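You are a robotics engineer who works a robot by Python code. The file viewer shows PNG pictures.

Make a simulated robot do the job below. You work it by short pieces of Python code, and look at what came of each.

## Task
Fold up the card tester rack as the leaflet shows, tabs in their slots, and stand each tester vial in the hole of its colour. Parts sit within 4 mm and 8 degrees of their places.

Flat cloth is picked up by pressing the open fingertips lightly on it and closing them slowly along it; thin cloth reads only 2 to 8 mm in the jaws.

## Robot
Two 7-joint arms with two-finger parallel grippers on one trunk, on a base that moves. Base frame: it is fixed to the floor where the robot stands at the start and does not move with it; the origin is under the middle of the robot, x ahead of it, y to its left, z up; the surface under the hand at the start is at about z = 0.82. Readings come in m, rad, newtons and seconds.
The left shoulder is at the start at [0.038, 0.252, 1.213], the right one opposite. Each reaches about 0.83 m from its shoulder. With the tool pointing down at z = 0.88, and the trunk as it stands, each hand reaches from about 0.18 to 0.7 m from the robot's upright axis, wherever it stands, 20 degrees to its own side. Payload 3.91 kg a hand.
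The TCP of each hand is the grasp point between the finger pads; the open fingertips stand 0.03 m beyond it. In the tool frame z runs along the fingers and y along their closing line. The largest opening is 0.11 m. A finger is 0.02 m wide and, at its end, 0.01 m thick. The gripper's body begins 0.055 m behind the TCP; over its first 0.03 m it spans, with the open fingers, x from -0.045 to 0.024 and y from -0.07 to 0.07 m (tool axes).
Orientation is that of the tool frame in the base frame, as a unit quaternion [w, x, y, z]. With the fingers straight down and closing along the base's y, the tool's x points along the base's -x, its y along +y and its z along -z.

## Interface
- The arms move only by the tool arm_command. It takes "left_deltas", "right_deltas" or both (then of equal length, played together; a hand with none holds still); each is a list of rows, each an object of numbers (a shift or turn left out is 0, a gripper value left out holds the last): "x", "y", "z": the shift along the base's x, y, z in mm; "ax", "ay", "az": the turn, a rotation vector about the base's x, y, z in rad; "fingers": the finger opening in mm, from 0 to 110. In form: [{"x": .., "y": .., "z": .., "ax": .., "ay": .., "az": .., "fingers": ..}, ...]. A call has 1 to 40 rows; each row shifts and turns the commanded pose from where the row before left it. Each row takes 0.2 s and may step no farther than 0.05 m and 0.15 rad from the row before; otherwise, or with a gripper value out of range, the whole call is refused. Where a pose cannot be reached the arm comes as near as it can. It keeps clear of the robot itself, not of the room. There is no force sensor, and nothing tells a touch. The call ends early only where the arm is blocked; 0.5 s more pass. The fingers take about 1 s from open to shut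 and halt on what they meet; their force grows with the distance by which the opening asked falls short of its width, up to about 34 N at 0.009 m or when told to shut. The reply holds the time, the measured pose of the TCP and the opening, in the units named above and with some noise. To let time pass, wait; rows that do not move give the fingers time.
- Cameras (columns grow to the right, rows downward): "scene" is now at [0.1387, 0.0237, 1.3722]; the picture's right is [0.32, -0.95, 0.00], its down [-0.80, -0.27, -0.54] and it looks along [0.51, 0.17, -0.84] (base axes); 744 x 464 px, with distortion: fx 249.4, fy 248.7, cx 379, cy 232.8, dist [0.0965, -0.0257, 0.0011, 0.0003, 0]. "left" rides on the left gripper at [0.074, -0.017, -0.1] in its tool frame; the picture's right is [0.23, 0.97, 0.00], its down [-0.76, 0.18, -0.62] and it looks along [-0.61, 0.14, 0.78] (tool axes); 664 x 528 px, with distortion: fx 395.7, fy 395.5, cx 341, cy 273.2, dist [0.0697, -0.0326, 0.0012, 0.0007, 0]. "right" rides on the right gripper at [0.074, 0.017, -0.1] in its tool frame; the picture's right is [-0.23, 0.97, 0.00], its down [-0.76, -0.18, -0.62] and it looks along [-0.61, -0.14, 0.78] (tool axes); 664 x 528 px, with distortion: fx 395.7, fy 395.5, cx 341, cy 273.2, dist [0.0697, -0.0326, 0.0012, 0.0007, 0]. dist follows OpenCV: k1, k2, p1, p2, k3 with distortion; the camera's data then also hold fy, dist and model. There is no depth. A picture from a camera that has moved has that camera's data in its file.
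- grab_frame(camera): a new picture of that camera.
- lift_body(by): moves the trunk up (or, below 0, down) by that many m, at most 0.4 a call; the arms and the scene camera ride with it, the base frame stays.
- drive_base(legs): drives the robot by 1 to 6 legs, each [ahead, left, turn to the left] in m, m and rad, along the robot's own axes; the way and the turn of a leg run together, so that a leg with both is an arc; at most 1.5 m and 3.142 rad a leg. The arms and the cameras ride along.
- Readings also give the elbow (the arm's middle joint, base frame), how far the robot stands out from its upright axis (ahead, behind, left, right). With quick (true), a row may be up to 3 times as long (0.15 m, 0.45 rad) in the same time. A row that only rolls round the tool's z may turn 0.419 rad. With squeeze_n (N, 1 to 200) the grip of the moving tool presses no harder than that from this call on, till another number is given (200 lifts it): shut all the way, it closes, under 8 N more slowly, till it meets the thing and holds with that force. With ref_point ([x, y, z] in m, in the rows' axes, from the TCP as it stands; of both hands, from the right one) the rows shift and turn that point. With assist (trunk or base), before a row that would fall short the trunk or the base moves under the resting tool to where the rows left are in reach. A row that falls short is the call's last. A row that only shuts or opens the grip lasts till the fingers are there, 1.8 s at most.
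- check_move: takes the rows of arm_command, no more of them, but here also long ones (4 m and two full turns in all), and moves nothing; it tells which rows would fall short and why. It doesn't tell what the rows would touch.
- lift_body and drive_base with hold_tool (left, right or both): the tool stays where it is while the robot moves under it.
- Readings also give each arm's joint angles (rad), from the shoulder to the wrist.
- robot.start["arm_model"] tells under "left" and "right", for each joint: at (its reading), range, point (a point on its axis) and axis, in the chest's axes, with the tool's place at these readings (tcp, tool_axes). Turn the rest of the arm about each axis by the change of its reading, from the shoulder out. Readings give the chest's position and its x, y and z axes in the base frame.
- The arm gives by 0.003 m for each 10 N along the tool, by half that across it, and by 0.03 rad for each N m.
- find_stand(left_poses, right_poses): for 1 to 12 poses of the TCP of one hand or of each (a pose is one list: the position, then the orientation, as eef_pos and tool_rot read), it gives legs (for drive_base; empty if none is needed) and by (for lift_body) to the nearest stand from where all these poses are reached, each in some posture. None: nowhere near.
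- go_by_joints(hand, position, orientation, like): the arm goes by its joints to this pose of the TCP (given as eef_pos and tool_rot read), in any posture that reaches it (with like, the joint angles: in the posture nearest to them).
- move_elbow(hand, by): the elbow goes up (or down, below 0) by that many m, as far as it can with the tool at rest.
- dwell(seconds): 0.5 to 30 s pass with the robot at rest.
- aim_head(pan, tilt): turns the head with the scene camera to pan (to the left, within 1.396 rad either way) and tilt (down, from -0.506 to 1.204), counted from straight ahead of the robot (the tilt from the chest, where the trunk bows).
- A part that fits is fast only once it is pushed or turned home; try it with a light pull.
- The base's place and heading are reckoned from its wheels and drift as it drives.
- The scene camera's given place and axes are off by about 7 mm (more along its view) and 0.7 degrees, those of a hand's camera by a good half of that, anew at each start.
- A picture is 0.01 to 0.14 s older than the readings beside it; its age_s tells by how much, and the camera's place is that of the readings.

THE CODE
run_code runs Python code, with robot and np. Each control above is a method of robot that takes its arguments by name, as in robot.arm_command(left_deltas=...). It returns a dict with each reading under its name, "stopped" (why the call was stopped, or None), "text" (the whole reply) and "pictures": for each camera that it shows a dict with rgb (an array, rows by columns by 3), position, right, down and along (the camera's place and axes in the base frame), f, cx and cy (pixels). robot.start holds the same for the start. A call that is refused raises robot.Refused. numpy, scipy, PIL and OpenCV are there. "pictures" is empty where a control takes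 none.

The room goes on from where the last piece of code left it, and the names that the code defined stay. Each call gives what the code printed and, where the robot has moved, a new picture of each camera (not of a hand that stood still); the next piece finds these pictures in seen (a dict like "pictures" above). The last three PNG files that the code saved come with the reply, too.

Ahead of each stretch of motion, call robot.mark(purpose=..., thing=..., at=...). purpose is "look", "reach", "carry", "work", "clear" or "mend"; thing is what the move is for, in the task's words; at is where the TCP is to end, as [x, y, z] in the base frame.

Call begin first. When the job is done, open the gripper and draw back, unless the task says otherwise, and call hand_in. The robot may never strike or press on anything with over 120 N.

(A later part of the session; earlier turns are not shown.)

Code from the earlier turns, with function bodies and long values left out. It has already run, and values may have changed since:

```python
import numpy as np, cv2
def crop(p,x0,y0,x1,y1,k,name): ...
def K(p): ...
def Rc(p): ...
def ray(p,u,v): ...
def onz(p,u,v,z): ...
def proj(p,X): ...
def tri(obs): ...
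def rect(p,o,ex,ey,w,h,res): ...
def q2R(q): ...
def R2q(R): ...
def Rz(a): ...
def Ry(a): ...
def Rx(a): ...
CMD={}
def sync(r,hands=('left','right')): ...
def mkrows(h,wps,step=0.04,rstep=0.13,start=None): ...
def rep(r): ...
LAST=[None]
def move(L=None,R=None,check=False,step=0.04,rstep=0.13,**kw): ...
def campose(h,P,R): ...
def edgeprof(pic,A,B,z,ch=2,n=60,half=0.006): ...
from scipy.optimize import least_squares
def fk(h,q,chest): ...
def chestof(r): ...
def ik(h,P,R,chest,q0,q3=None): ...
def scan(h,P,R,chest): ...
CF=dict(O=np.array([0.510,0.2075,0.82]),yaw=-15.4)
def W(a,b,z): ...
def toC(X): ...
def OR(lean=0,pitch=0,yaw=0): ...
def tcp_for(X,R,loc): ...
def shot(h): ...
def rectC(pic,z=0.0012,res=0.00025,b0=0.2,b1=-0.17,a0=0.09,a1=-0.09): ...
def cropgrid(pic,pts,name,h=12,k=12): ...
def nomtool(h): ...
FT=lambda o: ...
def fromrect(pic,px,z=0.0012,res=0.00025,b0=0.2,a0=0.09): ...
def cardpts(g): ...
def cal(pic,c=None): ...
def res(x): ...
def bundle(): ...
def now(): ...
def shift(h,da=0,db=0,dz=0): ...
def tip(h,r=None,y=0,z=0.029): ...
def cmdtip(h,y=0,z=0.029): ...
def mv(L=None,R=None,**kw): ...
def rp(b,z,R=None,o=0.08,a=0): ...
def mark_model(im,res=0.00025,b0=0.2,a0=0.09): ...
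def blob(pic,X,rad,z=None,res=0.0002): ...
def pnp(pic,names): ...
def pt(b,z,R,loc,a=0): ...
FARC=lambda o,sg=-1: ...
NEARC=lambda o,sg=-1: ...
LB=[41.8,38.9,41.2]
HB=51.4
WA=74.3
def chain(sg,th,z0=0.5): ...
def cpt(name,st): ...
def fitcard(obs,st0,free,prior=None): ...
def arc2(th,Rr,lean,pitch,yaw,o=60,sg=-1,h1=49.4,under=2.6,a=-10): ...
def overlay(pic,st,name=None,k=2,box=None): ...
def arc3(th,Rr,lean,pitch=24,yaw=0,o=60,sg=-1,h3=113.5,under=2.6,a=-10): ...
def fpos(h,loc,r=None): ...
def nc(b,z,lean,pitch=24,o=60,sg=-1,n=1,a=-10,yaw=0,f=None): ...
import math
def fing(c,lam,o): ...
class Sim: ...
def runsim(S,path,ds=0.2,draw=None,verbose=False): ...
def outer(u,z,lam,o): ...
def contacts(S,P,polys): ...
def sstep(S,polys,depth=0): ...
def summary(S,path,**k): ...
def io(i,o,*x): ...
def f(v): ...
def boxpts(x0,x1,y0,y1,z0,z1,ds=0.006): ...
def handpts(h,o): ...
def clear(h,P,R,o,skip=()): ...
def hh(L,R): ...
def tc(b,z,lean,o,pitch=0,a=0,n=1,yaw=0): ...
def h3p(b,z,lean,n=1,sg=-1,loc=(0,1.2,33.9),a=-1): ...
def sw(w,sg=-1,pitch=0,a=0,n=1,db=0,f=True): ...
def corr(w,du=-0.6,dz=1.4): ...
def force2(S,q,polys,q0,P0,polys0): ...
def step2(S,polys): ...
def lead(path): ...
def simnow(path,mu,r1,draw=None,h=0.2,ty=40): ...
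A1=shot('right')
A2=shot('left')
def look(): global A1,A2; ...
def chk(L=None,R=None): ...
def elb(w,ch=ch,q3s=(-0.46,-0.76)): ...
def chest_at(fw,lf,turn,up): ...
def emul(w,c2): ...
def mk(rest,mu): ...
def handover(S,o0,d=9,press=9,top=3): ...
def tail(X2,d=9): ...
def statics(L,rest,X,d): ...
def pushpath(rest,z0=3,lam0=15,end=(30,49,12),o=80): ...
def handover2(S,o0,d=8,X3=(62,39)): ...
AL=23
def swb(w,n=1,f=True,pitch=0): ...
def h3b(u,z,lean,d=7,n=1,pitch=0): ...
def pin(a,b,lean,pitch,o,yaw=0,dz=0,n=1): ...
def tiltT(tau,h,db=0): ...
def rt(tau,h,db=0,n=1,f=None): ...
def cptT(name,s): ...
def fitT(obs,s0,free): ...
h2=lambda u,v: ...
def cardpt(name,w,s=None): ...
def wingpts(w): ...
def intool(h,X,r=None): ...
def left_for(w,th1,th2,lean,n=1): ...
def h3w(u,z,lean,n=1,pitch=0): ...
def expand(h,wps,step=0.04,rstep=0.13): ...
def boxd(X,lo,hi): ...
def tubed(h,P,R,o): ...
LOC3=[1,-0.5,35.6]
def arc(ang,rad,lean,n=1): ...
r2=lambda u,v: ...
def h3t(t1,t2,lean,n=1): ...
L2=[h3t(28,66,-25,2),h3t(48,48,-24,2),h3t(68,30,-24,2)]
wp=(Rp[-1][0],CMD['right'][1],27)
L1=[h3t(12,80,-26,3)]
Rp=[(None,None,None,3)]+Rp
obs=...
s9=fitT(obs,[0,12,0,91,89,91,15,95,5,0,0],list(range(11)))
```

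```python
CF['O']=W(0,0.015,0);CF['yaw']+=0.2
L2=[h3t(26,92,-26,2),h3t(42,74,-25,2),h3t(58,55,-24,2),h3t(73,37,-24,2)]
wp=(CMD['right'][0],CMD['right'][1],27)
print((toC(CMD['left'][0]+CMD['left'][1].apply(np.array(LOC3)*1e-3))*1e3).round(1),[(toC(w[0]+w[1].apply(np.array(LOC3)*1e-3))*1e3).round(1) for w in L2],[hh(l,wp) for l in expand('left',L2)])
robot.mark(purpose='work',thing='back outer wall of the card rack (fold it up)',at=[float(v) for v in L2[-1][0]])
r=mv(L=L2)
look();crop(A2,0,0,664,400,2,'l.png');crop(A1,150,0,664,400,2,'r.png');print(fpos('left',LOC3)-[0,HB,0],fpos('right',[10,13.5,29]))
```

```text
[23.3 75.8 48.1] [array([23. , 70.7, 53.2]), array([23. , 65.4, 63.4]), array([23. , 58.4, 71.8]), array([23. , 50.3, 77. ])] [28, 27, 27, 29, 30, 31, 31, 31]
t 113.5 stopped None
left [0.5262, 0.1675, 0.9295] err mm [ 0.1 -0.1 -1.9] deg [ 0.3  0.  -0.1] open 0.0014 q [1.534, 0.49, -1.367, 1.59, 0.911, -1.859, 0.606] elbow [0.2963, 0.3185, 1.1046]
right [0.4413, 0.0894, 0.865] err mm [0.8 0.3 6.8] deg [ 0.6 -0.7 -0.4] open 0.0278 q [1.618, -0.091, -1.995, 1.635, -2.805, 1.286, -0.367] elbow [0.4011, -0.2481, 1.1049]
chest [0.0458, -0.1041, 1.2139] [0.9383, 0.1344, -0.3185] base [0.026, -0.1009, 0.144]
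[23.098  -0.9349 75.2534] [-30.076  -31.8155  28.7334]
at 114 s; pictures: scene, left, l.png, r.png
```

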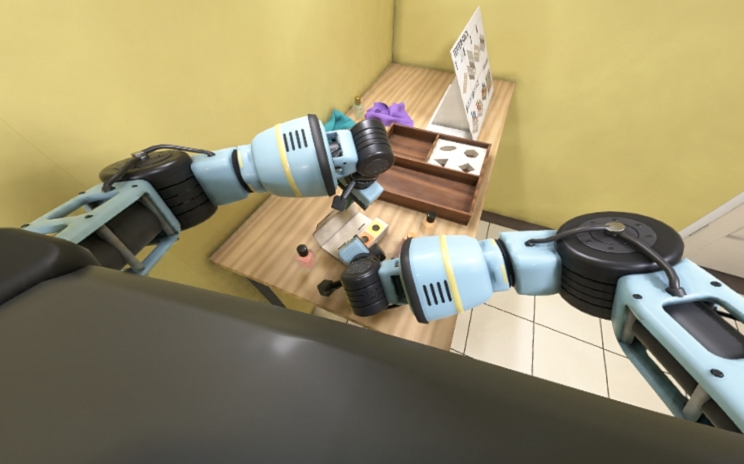

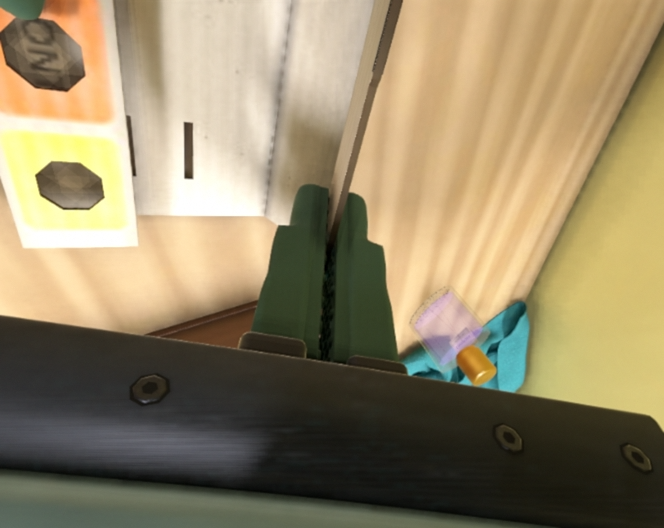

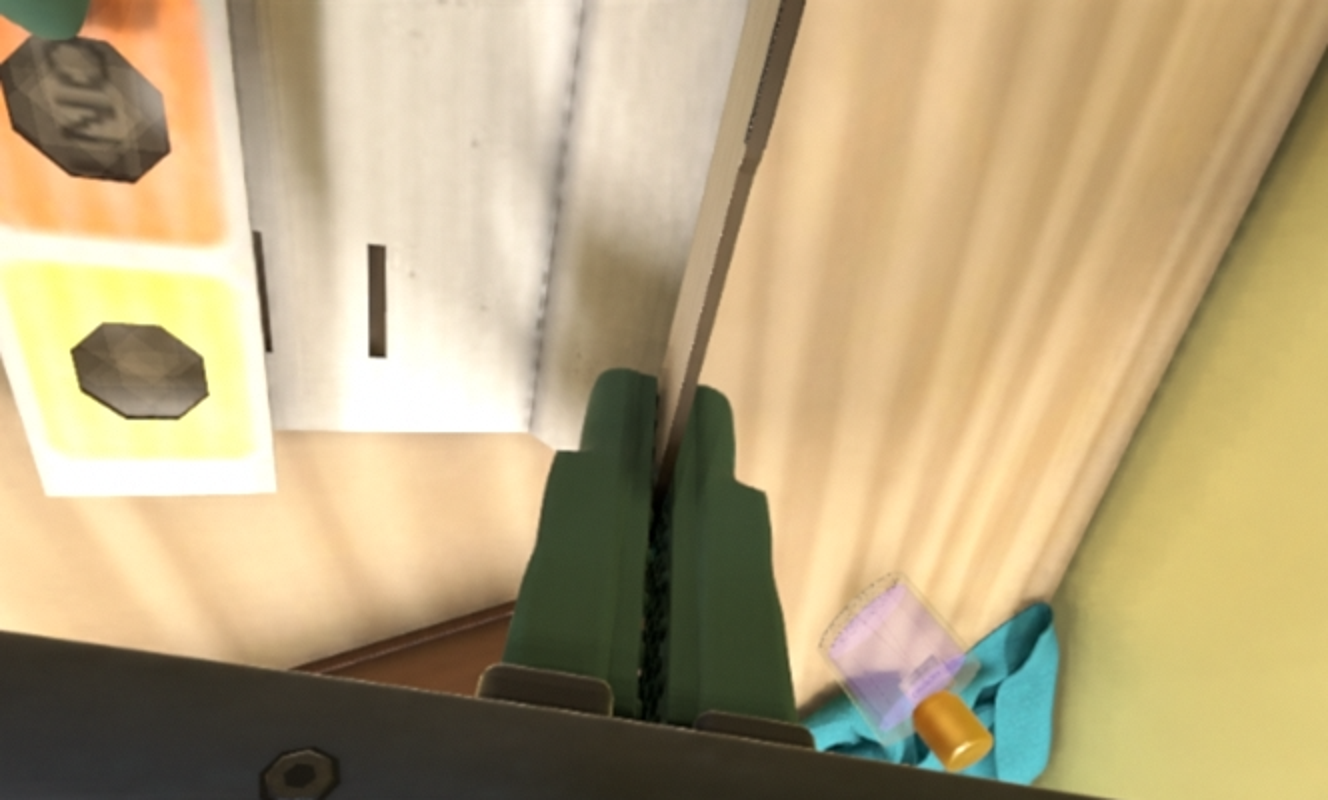

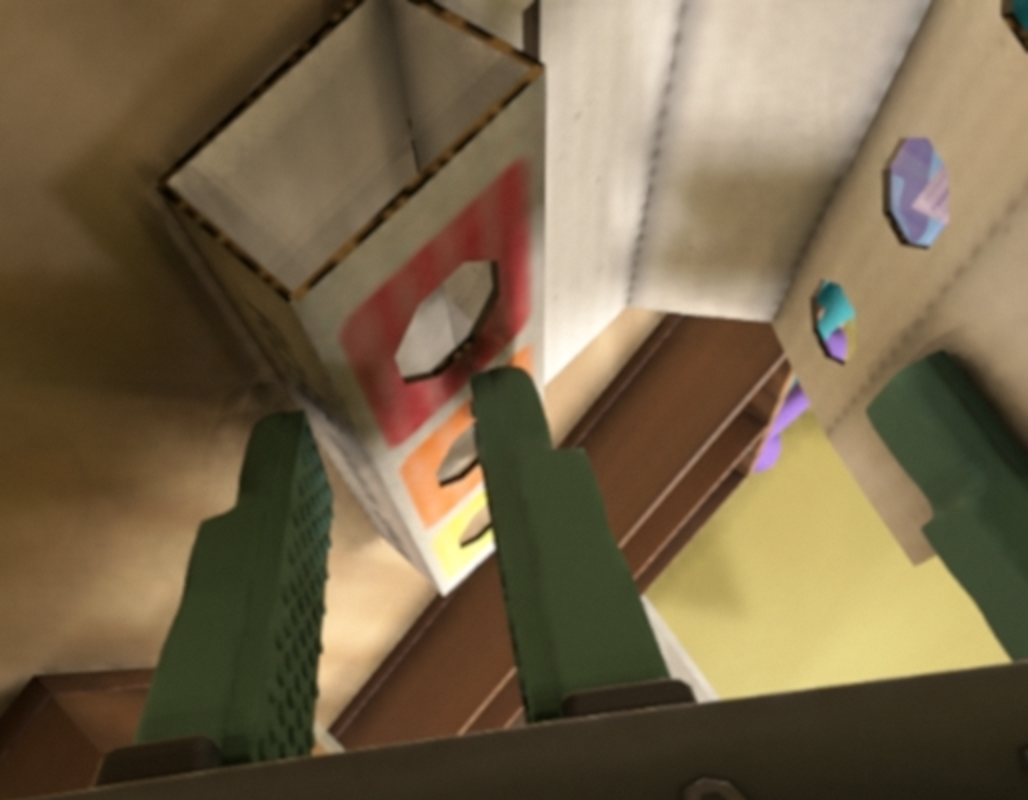

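```python
obs=[(A2,(1,0,WA),h2(530,433)),(A2,(0,12.05,53.2),h2(377,356)),(A2,(0,12.05,26),h2(377,245)),(A2,(-1,1,45.5,19.4),h2(140,371)),(A2,(1,3,-26),h2(737,176)),
(A1,(-1,0,-WA),r2(168,187)),(A1,(-1,1,-WA),r2(293,292)),(A1,(-1,2,-WA),r2(533,66)),(A1,(-1,1,-45.5,19.4),r2(447,321)),(A1,(-1,1,WA),r2(446,592)),
(A1,(1,0,WA),r2(629,307)),(A1,(1,1,WA),r2(773,322)),(A1,(1,2,WA),r2(828,433)),(A1,(1,3,WA),r2(915,565)),(A1,(1,1,45.5,19.4),r2(835,321)),(A1,(1,1,0,19.4),r2(917,192))]
s9=fitT(obs,[0,0,0,91,89,91,65,45,5,0,0],list(range(11)))
for n in((1,0,AL),(1,1,AL),(1,2,AL),(1,3,AL)): print(n,intool('left',cptT(n,s9)).round(1),(toC(cptT(n,s9))*1e3).round(1))
```

```text
state [-0.4  1.2 -0.5 91.4 89.5 91.  56.7 63.4 -8.   3.2 -0.1] res [-0.8 -0.7  0.1 -0.2 -0.4 -0.7  1.1 -0.7  0.2  0.7 -1.6 -2.2  2.5  1.7 -0.2  1.6 -0.9 -0.8 -0.   0.1 -1.2 -0.3  1.  -1.3 -0.3  1.4 -0.4  1.2  0.4 -0.6  0.1
 -0.5]
(1, 0, 23) [  0.9 -27.5  99.3] [23.1 52.1  6.1]
(1, 1, 23) [ 0.8  6.5 75. ] [23.2 73.1 42.3]
(1, 2, 23) [ 1.   0.5 36.5] [23.1 51.7 74.8]
(1, 3, 23) [ 1.2 -0.2 -4.7] [ 22.9  34.1 112.1]
at 114 s; pictures: none, as the robot has not moved
```

```python
def h3t2(t1,t2,lean,tau=3,n=1):
    P,_=chain(1,[t1+tau,t2,0],z0=0.5+102.8*np.sin(np.radians(tau)));return h3w(HB-P[2][0],P[2][1]+1.5,lean,n)
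L3=[h3t2(70,57,-31,n=2),h3t2(82,52,-37,n=2),h3t2(92,47,-42,n=2)]
print([(toC(w[0]+w[1].apply(np.array(LOC3)*1e-3))*1e3).round(1) for w in L3],[(hh(l,wp),clear('left',*l)) for l in expand('left',L3)],chk(L3))
```

```text
[array([23. , 38.6, 77.2]), array([23. , 26.6, 75.6]), array([23. , 17.1, 73. ])] [(23, 'body-orange 85'), (11, 'body-orange 75'), (6, 'body-orange 64'), (1, 'body-orange 54'), (2, 'body-orange 46'), (2, 'body-orange 37')] 6 rows: every row is in reach
at 114 s; pictures: scene
```

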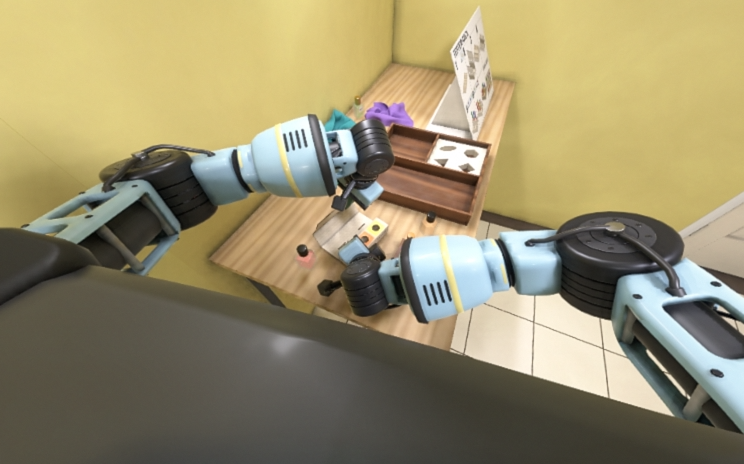

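```python
print(chain(1,[40,60,0])[0][2]-[HB,0])
rel=[outer(-31,73,-21,20),outer(-42,71,-16,42),outer(-54,66,-10,64),outer(-66,58,-4,84)]
Lr=[h3t(40,60,-24,2)]+[swb(w) for w in rel]
print([hh(l,wp) for l in expand('left',Lr)])
robot.mark(purpose='clear',thing='back wing of the card rack',at=[float(v) for v in Lr[-1][0]])
r=mv(L=Lr)
look();crop(A2,0,0,664,400,2,'l.png');crop(A1,150,0,664,400,2,'r.png');o=r['left_opening']*1e3;print(fpos('left',[0,o/2,29])-[0,HB,0],fpos('right',[10,13.5,29]))
```

```text
[25.2657 65.6775]
[32, 36, 37, 42, 49, 58]
t 115.1 stopped None
left [0.5338, 0.2042, 0.9063] err mm [-0.7  0.4  0.2] deg [0.1 0.2 0.1] open 0.0838 q [1.463, 0.613, -1.232, 1.463, 1.15, -1.637, 0.382] elbow [0.2703, 0.3534, 1.0957]
right [0.4414, 0.0907, 0.8635] err mm [0.9 1.6 5.3] deg [ 0.7 -0.5 -0.3] open 0.0279 q [1.616, -0.091, -1.995, 1.632, -2.803, 1.283, -0.368] elbow [0.4011, -0.2481, 1.1049]
chest [0.0457, -0.1037, 1.2139] [0.9384, 0.1344, -0.3185] base [0.0259, -0.1009, 0.144]
[21.9976 66.1126 58.7081] [-30.4149 -30.5318  27.1786]
at 115 s; pictures: scene, left, l.png, r.png
```

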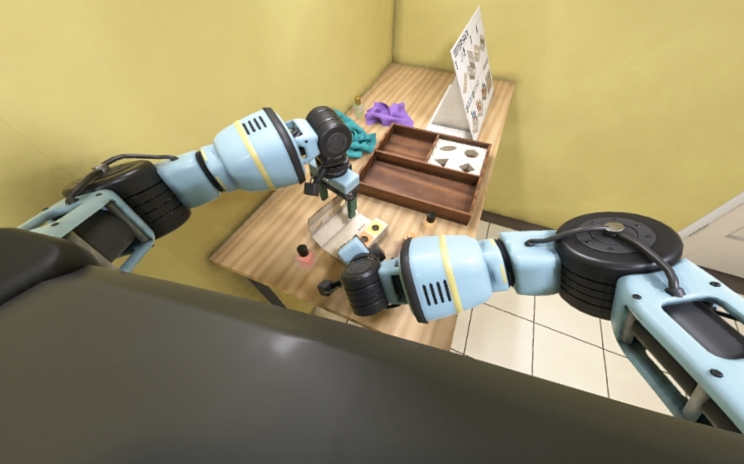

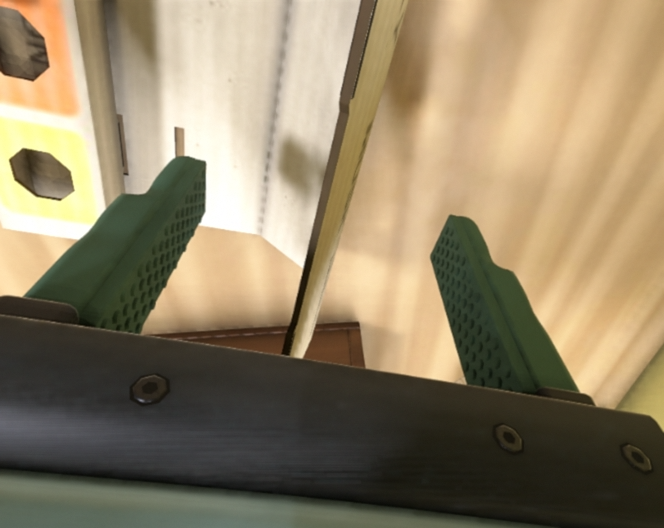

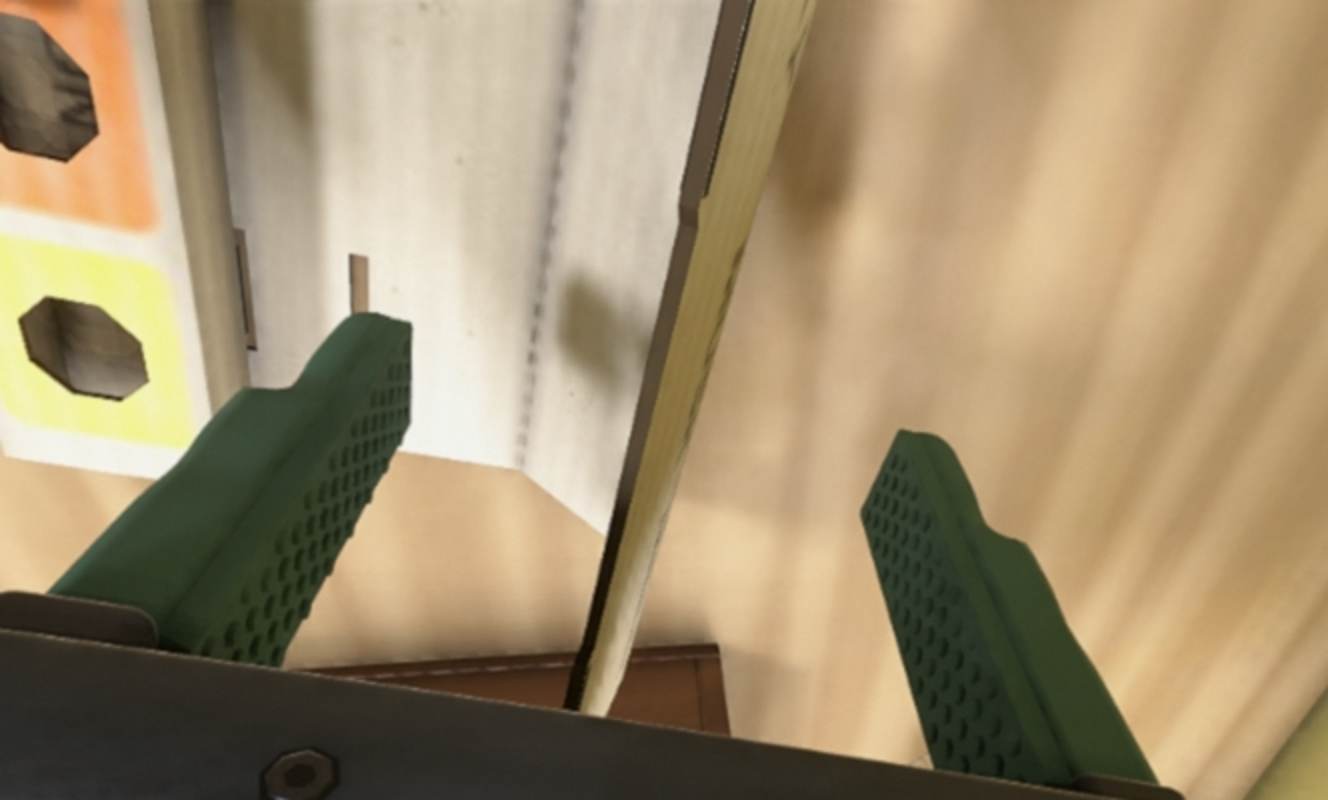

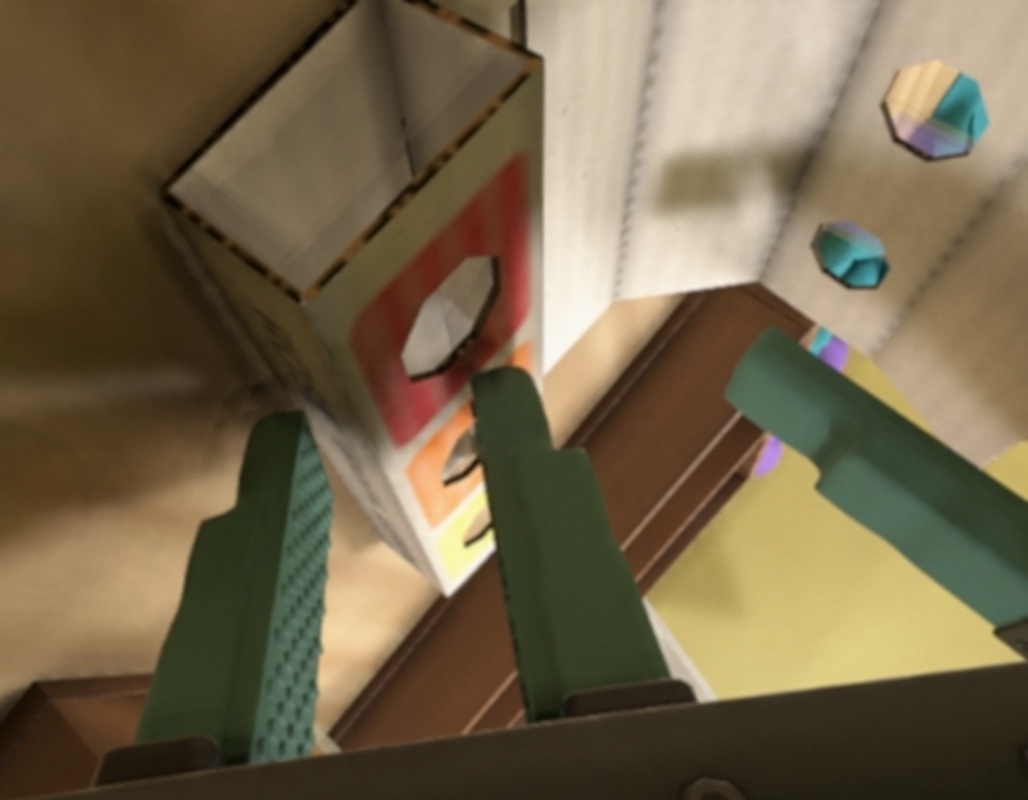

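```python
obs=[(A2,(1,0,WA),h2(522,469)),(A2,(0,12.05,26),h2(359,255)),(A2,(0,-12.05,53.2),h2(252,349)),(A2,(-1,1,45.5,19.4),h2(84,349)),(A2,(1,3,-26),h2(679,221)),
(A1,(-1,0,-WA),r2(171,192)),(A1,(-1,1,-WA),r2(302,294)),(A1,(-1,2,-WA),r2(531,59)),(A1,(-1,1,-45.5,19.4),r2(450,318)),(A1,(-1,1,WA),r2(450,592)),
(A1,(1,0,WA),r2(616,299)),(A1,(1,1,WA),r2(760,281)),(A1,(1,2,WA),r2(873,357)),(A1,(1,1,45.5,19.4),r2(850,255)),(A1,(1,1,0,19.4),r2(935,109))]
s9=fitT(obs,[0,0,0,91,89,91,40,45,25,0,0],[0,1,2,3,4,5,6,7,8,10])
print([(round(HB-p[0],1),round(p[1],1)) for p in chain(1,s9[6:9])[0]])
overlay(A1,s9[:9],'r.png',k=2,box=(150,0,664,400));overlay(A2,s9[:9],'l.png',k=2,box=(0,0,500,400));
```

```text
state [ 0.6  0.9 -0.2 90.5 89.9 91.  43.8 53.9  9.2  0.  -1. ] res [-0.7 -1.9  0.1 -1.8 -1.  -2.4  1.3 -2.  -1.1  3.5 -2.5 -1.6  1.9  1.7  0.2  1.4 -0.6 -0.5  0.7  0.2  0.3 -0.9  1.8 -2.9 -0.7  0.6  1.2 -1.5  0.4 -0.5]
[(np.float64(0.0), np.float64(0.5)), (np.float64(-30.2), np.float64(29.4)), (np.float64(-24.9), np.float64(68.0)), (np.float64(-13.0), np.float64(107.4))]
at 115 s; pictures: r.png, l.png
```

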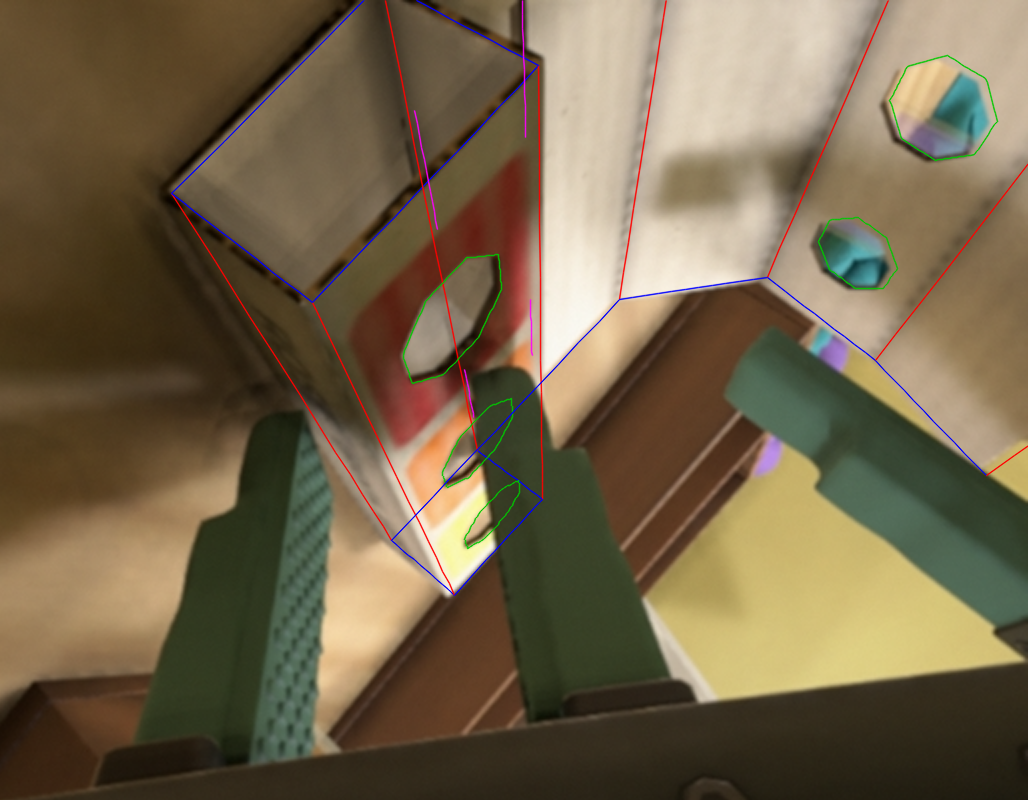

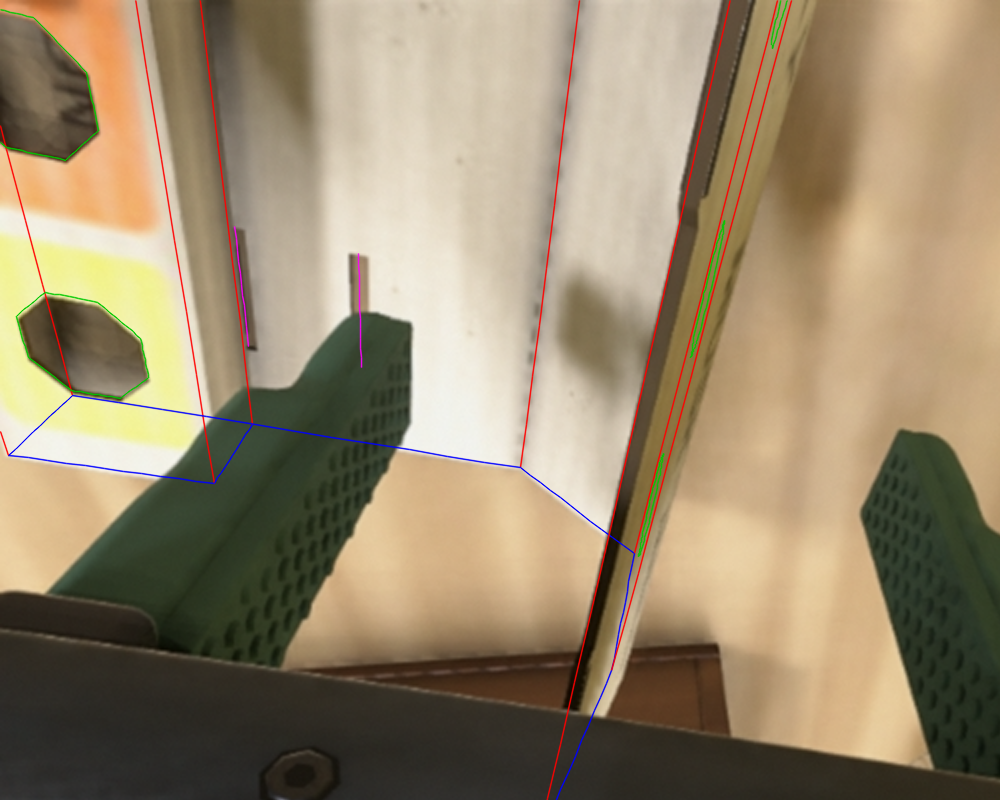

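```python
class SimF(Sim):
    def setup(S,f,ths=52,el=4):
        S.f=f;S.ks=[x/math.radians(ths) for x in f];S.K=[x/math.radians(el) for x in f]
        S.r=[S.q[i]+min(S.f[i],S.ks[i]*S.q[i])/S.K[i] for i in range(3)];return S
    def mom(S,i,t):
        e=S.K[i]*(t-S.r[i]);c=max(-S.f[i],min(S.f[i],e));return S.ks[i]*t+c,(e-c)/S.K[i]
OB2=[(62.5,-1),(104.5,-1),(104.5,27),(62.5,27)]
def mkF(th,mu,f): 
    S=SimF(LB,th,mu,fb=40,obst=OB2);return S.setup(f)
def wall(t1,s):   # point on the outer wall's outside, s from hinge 1 (mid-plane model, 1 mm off)
    t=math.radians(t1);return (round(-s*math.cos(t)-math.sin(t),1),round(s*math.sin(t)-math.cos(t),1))
def face(th,d=6):
    P,ds=chain(1,th,0);p=P[3]-ds[2]*d;u=HB-p[0];n=np.array([ds[2][1],ds[2][0]]);n=np.array([ds[2][1],ds[2][0]])
    t=np.array([-ds[2][0],ds[2][1]]);n=np.array([-t[1],t[0]]);return np.array([u,p[1]])+n
def rr(rows): return [tuple(round(float(v),1) for v in w) for w in rows]
pushF=[outer(-38,19,25,96),outer(-29,22.5,25,96),outer(-21,28,27,96),outer(*wall(75,34),32,96),outer(*wall(88,34),38,92)]
def fold(d=6):
    o0=np.array(wall(88,34))
    return rr([io(face((88,52,9),d)+[0,4],o0),io(face((88,60,12),d),o0),io(face((88,68,24),d),o0),io(face((88,68,45),d),o0+[-2,-2]),io(face((88,63,68),d),o0+[-6,-6]),
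      io(face((88,62,85),d),o0+[-9,-10]),io(face((88,70,90),d),o0+[-10,-16]),io(face((88,80,90),d),o0+[-10,-22]),io(face((90,86,90),d),(-8,d+2)),(40.2,d+2,0,41),(40.2,d-1,0,41)])
print(fold())
for f in((60,60,60),(80,45,45),(85,38,10),(60,60,90)):
    for mu in(0.8,1.3,2.2):
        S=mkF((44,52,9),mu,f);dr=(f,mu)==((60,60,60),1.3)
        s1=summary(S,pushF,draw='sim0.png' if dr else None);s2=summary(S,[pushF[-1]]+fold(),draw='sim.png' if dr else None);print(f,mu,s1[-19:],'|',s2)
```

```text
[(58.0, 89.8, 42.9, 82.1), (64.3, 75.4, 32.0, 78.3), (69.3, 58.6, 19.1, 75.6), (67.3, 45.9, 11.1, 72.9), (60.5, 39.3, 9.4, 69.7), (53.2, 33.0, 8.0, 65.1), (48.7, 24.1, 5.8, 61.2), (44.9, 15.6, 3.7, 57.2), (42.3, 9.5, 1.7, 50.3), (40.2, 8.0, 0.0, 41.0), (40.2, 5.0, 0.0, 41.0)]
(60, 60, 60) 0.8 9 86/52/9 tip 60,90 | 86/52/9 87/60/13 87/72/16 84/81/26 78/85/40 73/89/52 72/95/59 72/102/63 78/101/71 88/92/87 89/93/86 tip 40,-1
(60, 60, 60) 1.3 9 86/52/9 tip 60,90 | 86/52/9 87/60/14 87/69/23 84/79/31 78/84/42 73/87/55 72/94/61 72/100/65 78/99/73 88/90/88 89/93/86 tip 40,-1
(60, 60, 60) 2.2 9 86/52/9 tip 60,90 | 83/52/13 86/58/19 87/66/30 84/76/37 77/82/46 73/85/59 72/92/65 72/98/68 78/98/76 88/89/90 89/92/87 tip 40,-0
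(80, 45, 45) 0.8 9 85/52/9 tip 59,91 | 85/52/9 86/61/13 86/73/17 83/81/27 77/86/39 73/89/54 72/95/60 72/101/64 78/101/72 88/92/88 88/93/86 tip 39,-1
(80, 45, 45) 1.3 9 85/52/9 tip 59,91 | 85/52/9 86/60/15 86/70/23 83/79/31 77/84/42 73/87/56 71/93/62 72/100/66 78/100/74 88/90/89 89/93/86 tip 39,-1
(80, 45, 45) 2.2 9 85/52/9 tip 59,91 | 85/52/9 85/58/21 86/67/30 83/76/37 77/82/47 73/85/59 71/92/65 72/98/68 77/98/76 88/89/91 89/92/87 tip 39,0
(85, 38, 10) 0.8 9 85/52/9 tip 59,91 | 85/39/33 86/43/46 85/42/46 82/40/41 77/40/41 72/40/41 71/40/41 71/40/41 77/25/64 88/3/80 88/3/84 tip 39,85
(85, 38, 10) 1.3 9 85/52/9 tip 59,91 | 85/39/33 86/45/45 86/42/48 82/40/42 77/40/42 72/40/42 71/40/42 71/40/42 76/26/63 88/3/80 88/3/84 tip 39,85
(85, 38, 10) 2.2 9 85/52/9 tip 59,91 | 85/39/33 86/43/46 86/43/48 82/40/42 77/40/42 72/40/42 71/40/42 71/40/42 75/27/62 87/3/79 87/3/84 tip 39,85
(60, 60, 90) 0.8 9 86/52/9 tip 60,90 | 86/52/9 87/60/12 87/74/12 84/87/12 80/97/12 75/107/12 75/126/-21 80/114/-36 81/117/-31 89/110/-32 90/112/-31 tip 77,33
(60, 60, 90) 1.3 9 86/52/9 tip 60,90 | 86/52/9 87/61/12 87/74/12 83/88/13 77/99/13 73/108/13 73/128/-21 72/137/-15 78/139/-14 86/139/-23 88/142/-30 tip 63,-2
(60, 60, 90) 2.2 9 86/52/9 tip 60,90 | 83/53/12 86/61/13 86/75/13 82/88/13 76/99/14 70/100/35 69/103/47 70/109/52 76/107/63 88/95/82 88/96/81 tip 41,-2
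at 115 s; pictures: sim0.png, sim.png
```

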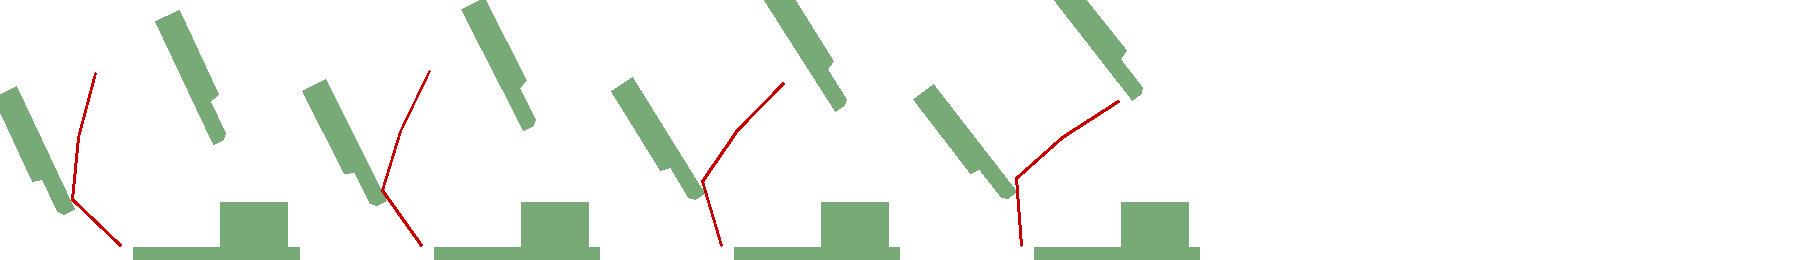

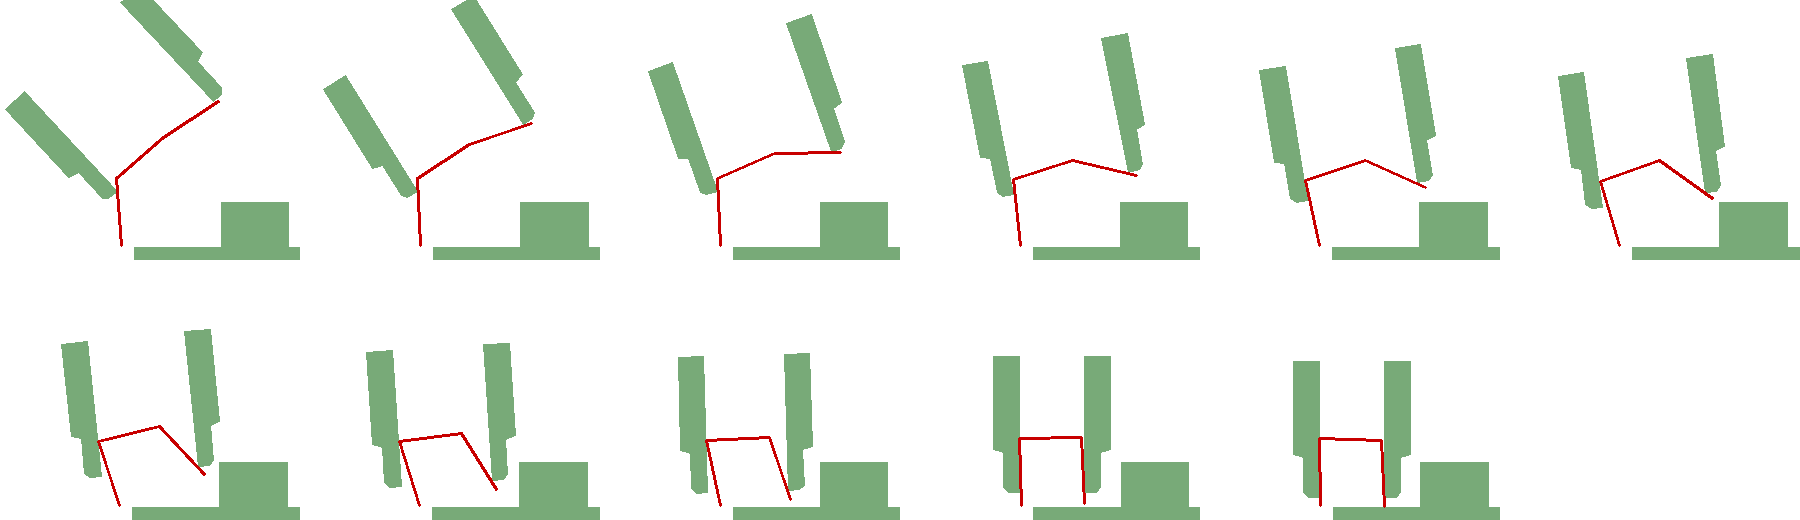

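```python
CF['O']=W(0.0004,0.0009,0)
pushF=[outer(-56,35,11,96),outer(-40,19,25,96),outer(-30,22,25,96),outer(-22,27.5,27,96),outer(*(np.array(wall(75,34))+[-0.7,0]),32,96),outer(*(np.array(wall(88,34))+[-0.7,0]),39,94)]
Lp=[swb(w,n=2) for w in pushF]
wp=(CMD['right'][0],CMD['right'][1],27)
print([(hh(l,wp),clear('left',*l)) for l in expand('left',Lp)][1::2],[elb(l,chestof(LAST[0]),(-1.2,)) for l in Lp[1::2]])
print([hh(swb(w)[:3],wp) for w in fold()],chk(Lp+[swb(w) for w in fold()]))
```

```text
[(48, 'body-tray 59'), (47, 'body-tray 42'), (44, 'body-tray 42'), (48, 'body-tray 42'), (53, 'body-tray 42'), (58, 'body-tray 38')] [' | q3 -1.20 e 0.000 q6 -1.46 elbow [0.258 0.36  1.088] wrist [0.552 0.269 1.06 ]', ' | q3 -1.20 e 0.000 q6 -1.46 elbow [0.259 0.36  1.089] wrist [0.55  0.259 1.067]', ' | q3 -1.20 e 0.000 q6 -1.46 elbow [0.259 0.36  1.089] wrist [0.556 0.284 1.056]']
[62, 51, 37, 30, 30, 34, 37, 37, 35, 29, 27] 25 rows: every row is in reach
at 115 s; pictures: scene
```

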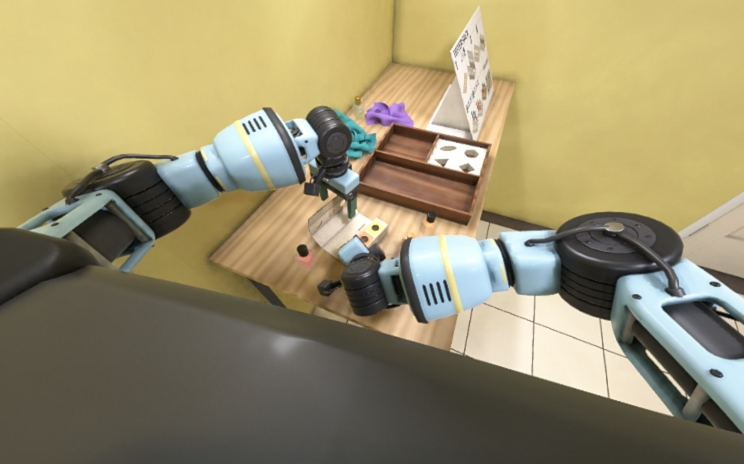

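```python
robot.mark(purpose='work',thing='back outer wall of the card rack (push it upright)',at=[float(v) for v in Lp[-1][0]])
r=mv(L=Lp)
def rpt():
    r=LAST[0];o=r['left_opening']*1e3
    for nm,y in(('inner',-o/2),('outer',o/2)):
        X=fpos('left',[0,y,29]);print(nm,'a %.1f u %.1f z %.1f'%(X[0],HB-X[1],X[2]-0.5),end='; ')
    print('pin',fpos('right',[10,13.5,29]).round(1))
look();crop(A2,0,0,664,400,2,'l.png');crop(A1,150,0,664,400,2,'r.png');rpt()
```

```text
t 118.5 stopped None
left [0.5267, 0.1679, 0.9077] err mm [ 1.1 -0.4 -0.5] deg [ 0.2  0.1 -0.2] open 0.094 q [1.302, 0.581, -0.937, 1.178, 1.695, -1.595, 0.049] elbow [0.2549, 0.3484, 1.0565]
right [0.4408, 0.0885, 0.863] err mm [ 0.3 -0.6  4.8] deg [ 0.5 -0.6 -0.3] open 0.0279 q [1.616, -0.091, -1.995, 1.634, -2.803, 1.283, -0.368] elbow [0.4011, -0.2481, 1.1049]
chest [0.0458, -0.1039, 1.2139] [0.9383, 0.1344, -0.3186] base [0.0259, -0.1009, 0.144]
inner a 24.0 u 70.3 z 92.4; outer a 24.1 u -2.9 z 33.5; pin [-30.8 -33.7  26.6]
at 118 s; pictures: scene, left, l.png, r.png
```

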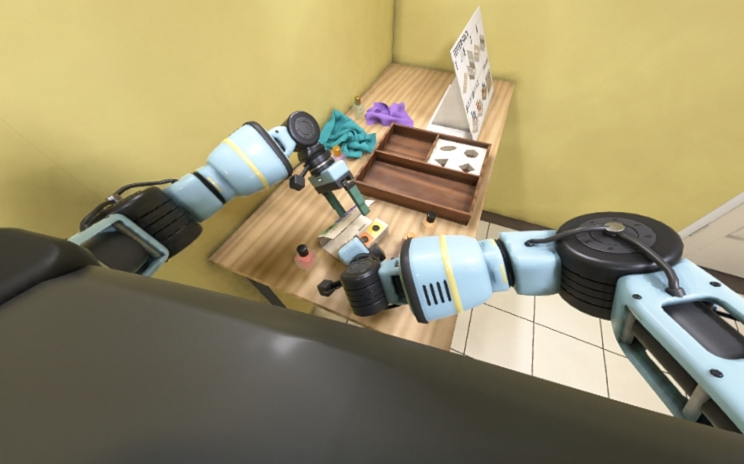

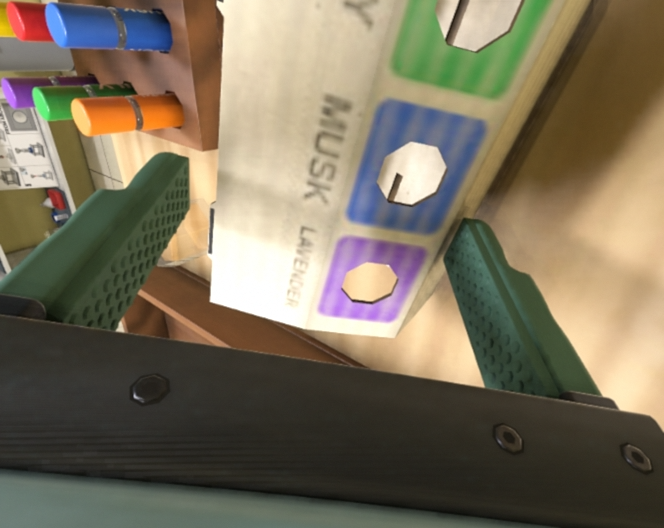

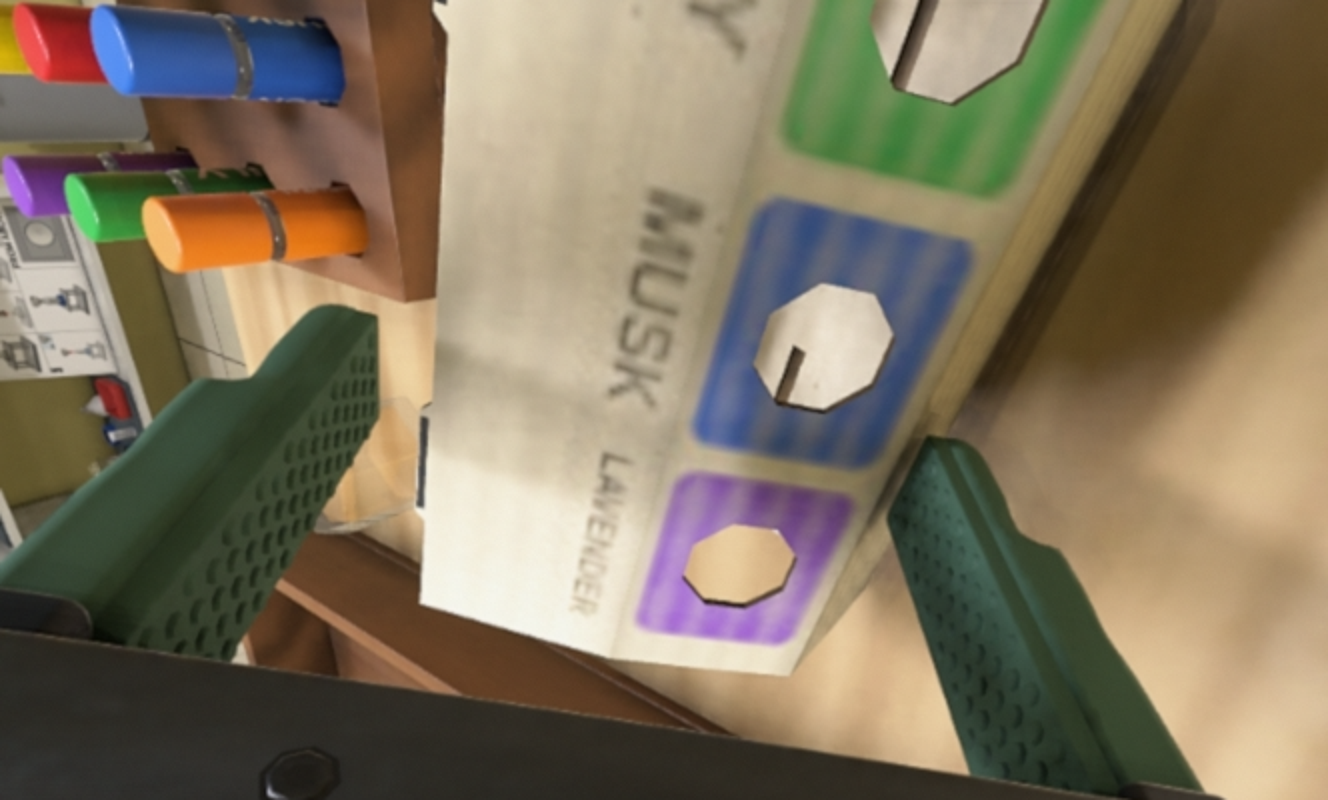

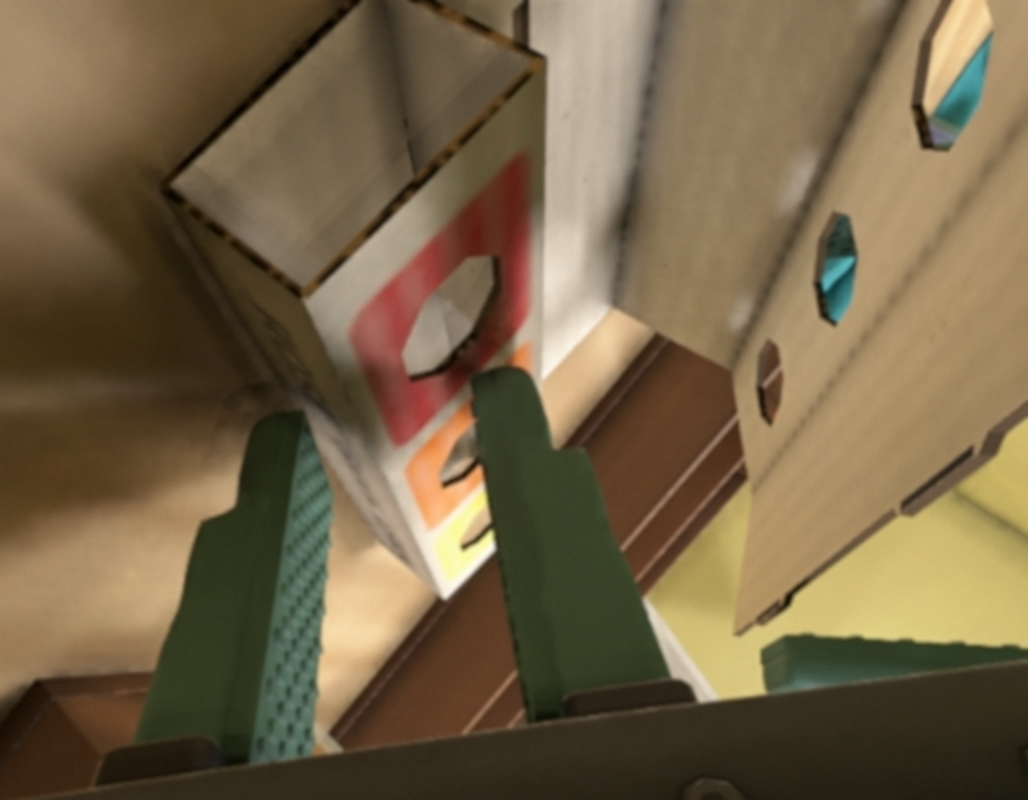

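```python
def cptO(n,s,off):   # point on the outside of a back panel
    X=cptT(n,s);P,ds=chain(1,s[6:9]);d=ds[min(n[1],2)];return X+Rz(CF['yaw']).apply([0,d[1],-d[0]])*off*1e-3
def fitB(obs,s0,free):
    s0=np.array(s0,float)
    def f(v):
        s=s0.copy();s[free]=v
        return np.r_[np.concatenate([proj(cal(o[0]),cptO(o[1],s,o[3]) if len(o)>3 else cptT(o[1],s))[0]-o[2] for o in obs]),(v-s0[free])*0.02]
    o=least_squares(f,s0[free]);s=s0.copy();s[free]=o.x;print('state',s.round(1),'res',o.fun[:2*len(obs)].round(1))
    print('  chain',[(round(float(HB-X[1]),1),round(float(X[2]-0.5),1)) for X in [toC(cptT((1,k,AL),s))*1e3 for k in range(4)]]);return s
FR=lambda:[(A1,(-1,0,-WA),r2(171,189)),(A1,(-1,1,-WA),r2(303,291)),(A1,(-1,2,-WA),r2(534,58)),(A1,(-1,1,-45.5,19.4),r2(450,318))]
obs=[(A2,(1,3,WA),h2(421,604),1.7),(A2,(1,2,WA),h2(609,656),1.7),(A2,(1,1,WA),h2(790,675),1.7),(A2,(1,1,0,19.4),h2(823,347),1.7),(A2,(1,1,45.5,19.4),h2(740,565),1.7),
(A1,(1,0,WA),r2(611,305)),(A1,(1,1,WA),r2(733,371)),(A1,(1,2,WA),r2(752,490)),(A1,(1,3,WA),r2(735,631)),(A1,(1,1,45.5,19.4),r2(769,381)),(A1,(1,1,0,19.4),r2(837,268))]+FR()
sB=fitB(obs,[0,0,0,90.5,90,91,88,52,9,0,0],[0,1,2,6,7,8,9,10])
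```

```text
state [ 0.4 -1.3 -0.9 90.5 90.  91.  86.6 48.8 14.2 -0.2 -0.9] res [-0.9 -0.7  2.   0.2  0.1 -1.   1.7  1.   1.5  0.1  0.8 -1.3  0.3 -0.3  0.3  2.5 -0.6  3.8  0.9  0.3 -0.9  0.2 -1.9 -1.6  2.5  1.4 -0.5  1.2 -0.6 -0.7]
  chain [(1.6, -1.2), (-1.0, 40.6), (26.6, 68.0), (62.1, 88.9)]
at 118 s; pictures: none, as the robot has not moved
```

```python
CF['O']=W(0.0004,-0.0013,0);CF['yaw']-=0.9
def faceR(th,d=5.5):
    P,ds=chain(1,th,-1);p=P[3]-ds[2]*d;t=np.array([-ds[2][0],ds[2][1]]);n=np.array([-t[1],t[0]]);return np.array([HB-p[0],p[1]])+1.7*n
def quant(rows,o_last):
    out=[]
    for w in rows:
        u,z,l,o=w[:4];f=abs(o-o_last)>=3.05
        if f: o_last=round(o,1)
        out.append(sw((u,z,l,o_last),sg=1,a=AL,n=1,f=f))
    return out
o0=np.array([-4.3,33.5]);print(faceR((86.6,48.8,14.2)))
rowsA=rr([io((66,96),o0),io((61.5,96),o0),io((57,95),o0),io((53.3,93),o0),io(faceR((86.6,48.8,14.2))+[-0.5,1],o0),io(faceR((86.6,53,15)),o0),io(faceR((86.6,57,17)),o0),io(faceR((86.6,61,21)),o0),io(faceR((86.6,64,26)),o0)])
print(rowsA)
LA=quant(rowsA,94);print([w[2] for w in LA])
robot.mark(purpose='work',thing='back top and inner wall of the card rack (fold them in and down)',at=[float(v) for v in LA[-1][0]])
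r=mv(L=LA)
look();crop(A2,0,0,664,400,2,'l.png');crop(A1,150,0,664,400,2,'r.png');rpt()
```

```text
[55.1503 87.5719]
[(66.0, 96.0, 41.6, 94.1), (61.5, 96.0, 43.5, 90.8), (57.0, 95.0, 45.1, 86.8), (53.3, 93.0, 45.9, 82.8), (54.7, 88.6, 43.1, 80.7), (58.7, 82.8, 38.1, 80.0), (61.9, 77.3, 33.5, 79.4), (65.0, 70.3, 28.0, 78.5), (66.9, 63.6, 22.9, 77.4)]
[None, 90.8, 86.8, 82.8, None, None, 79.4, None, None]
t 120.6 stopped None
left [0.5251, 0.162, 0.8976] err mm [-0.1 -1.   0.6] deg [0.  0.4 0.2] open 0.0797 q [1.353, 0.599, -1.066, 1.335, 1.496, -1.548, 0.206] elbow [0.258, 0.3465, 1.0726]
right [0.441, 0.0887, 0.863] err mm [ 0.5 -0.4  4.8] deg [ 0.5 -0.6 -0.3] open 0.0279 q [1.618, -0.091, -1.995, 1.632, -2.803, 1.283, -0.368] elbow [0.4011, -0.2481, 1.1049]
chest [0.0457, -0.1041, 1.2137] [0.9382, 0.1345, -0.3189] base [0.0259, -0.1009, 0.146]
inner a 23.3 u 68.0 z 64.4; outer a 22.8 u -5.4 z 33.2; pin [-30.5 -32.7  26.6]
at 121 s; pictures: scene, left, l.png, r.png
```

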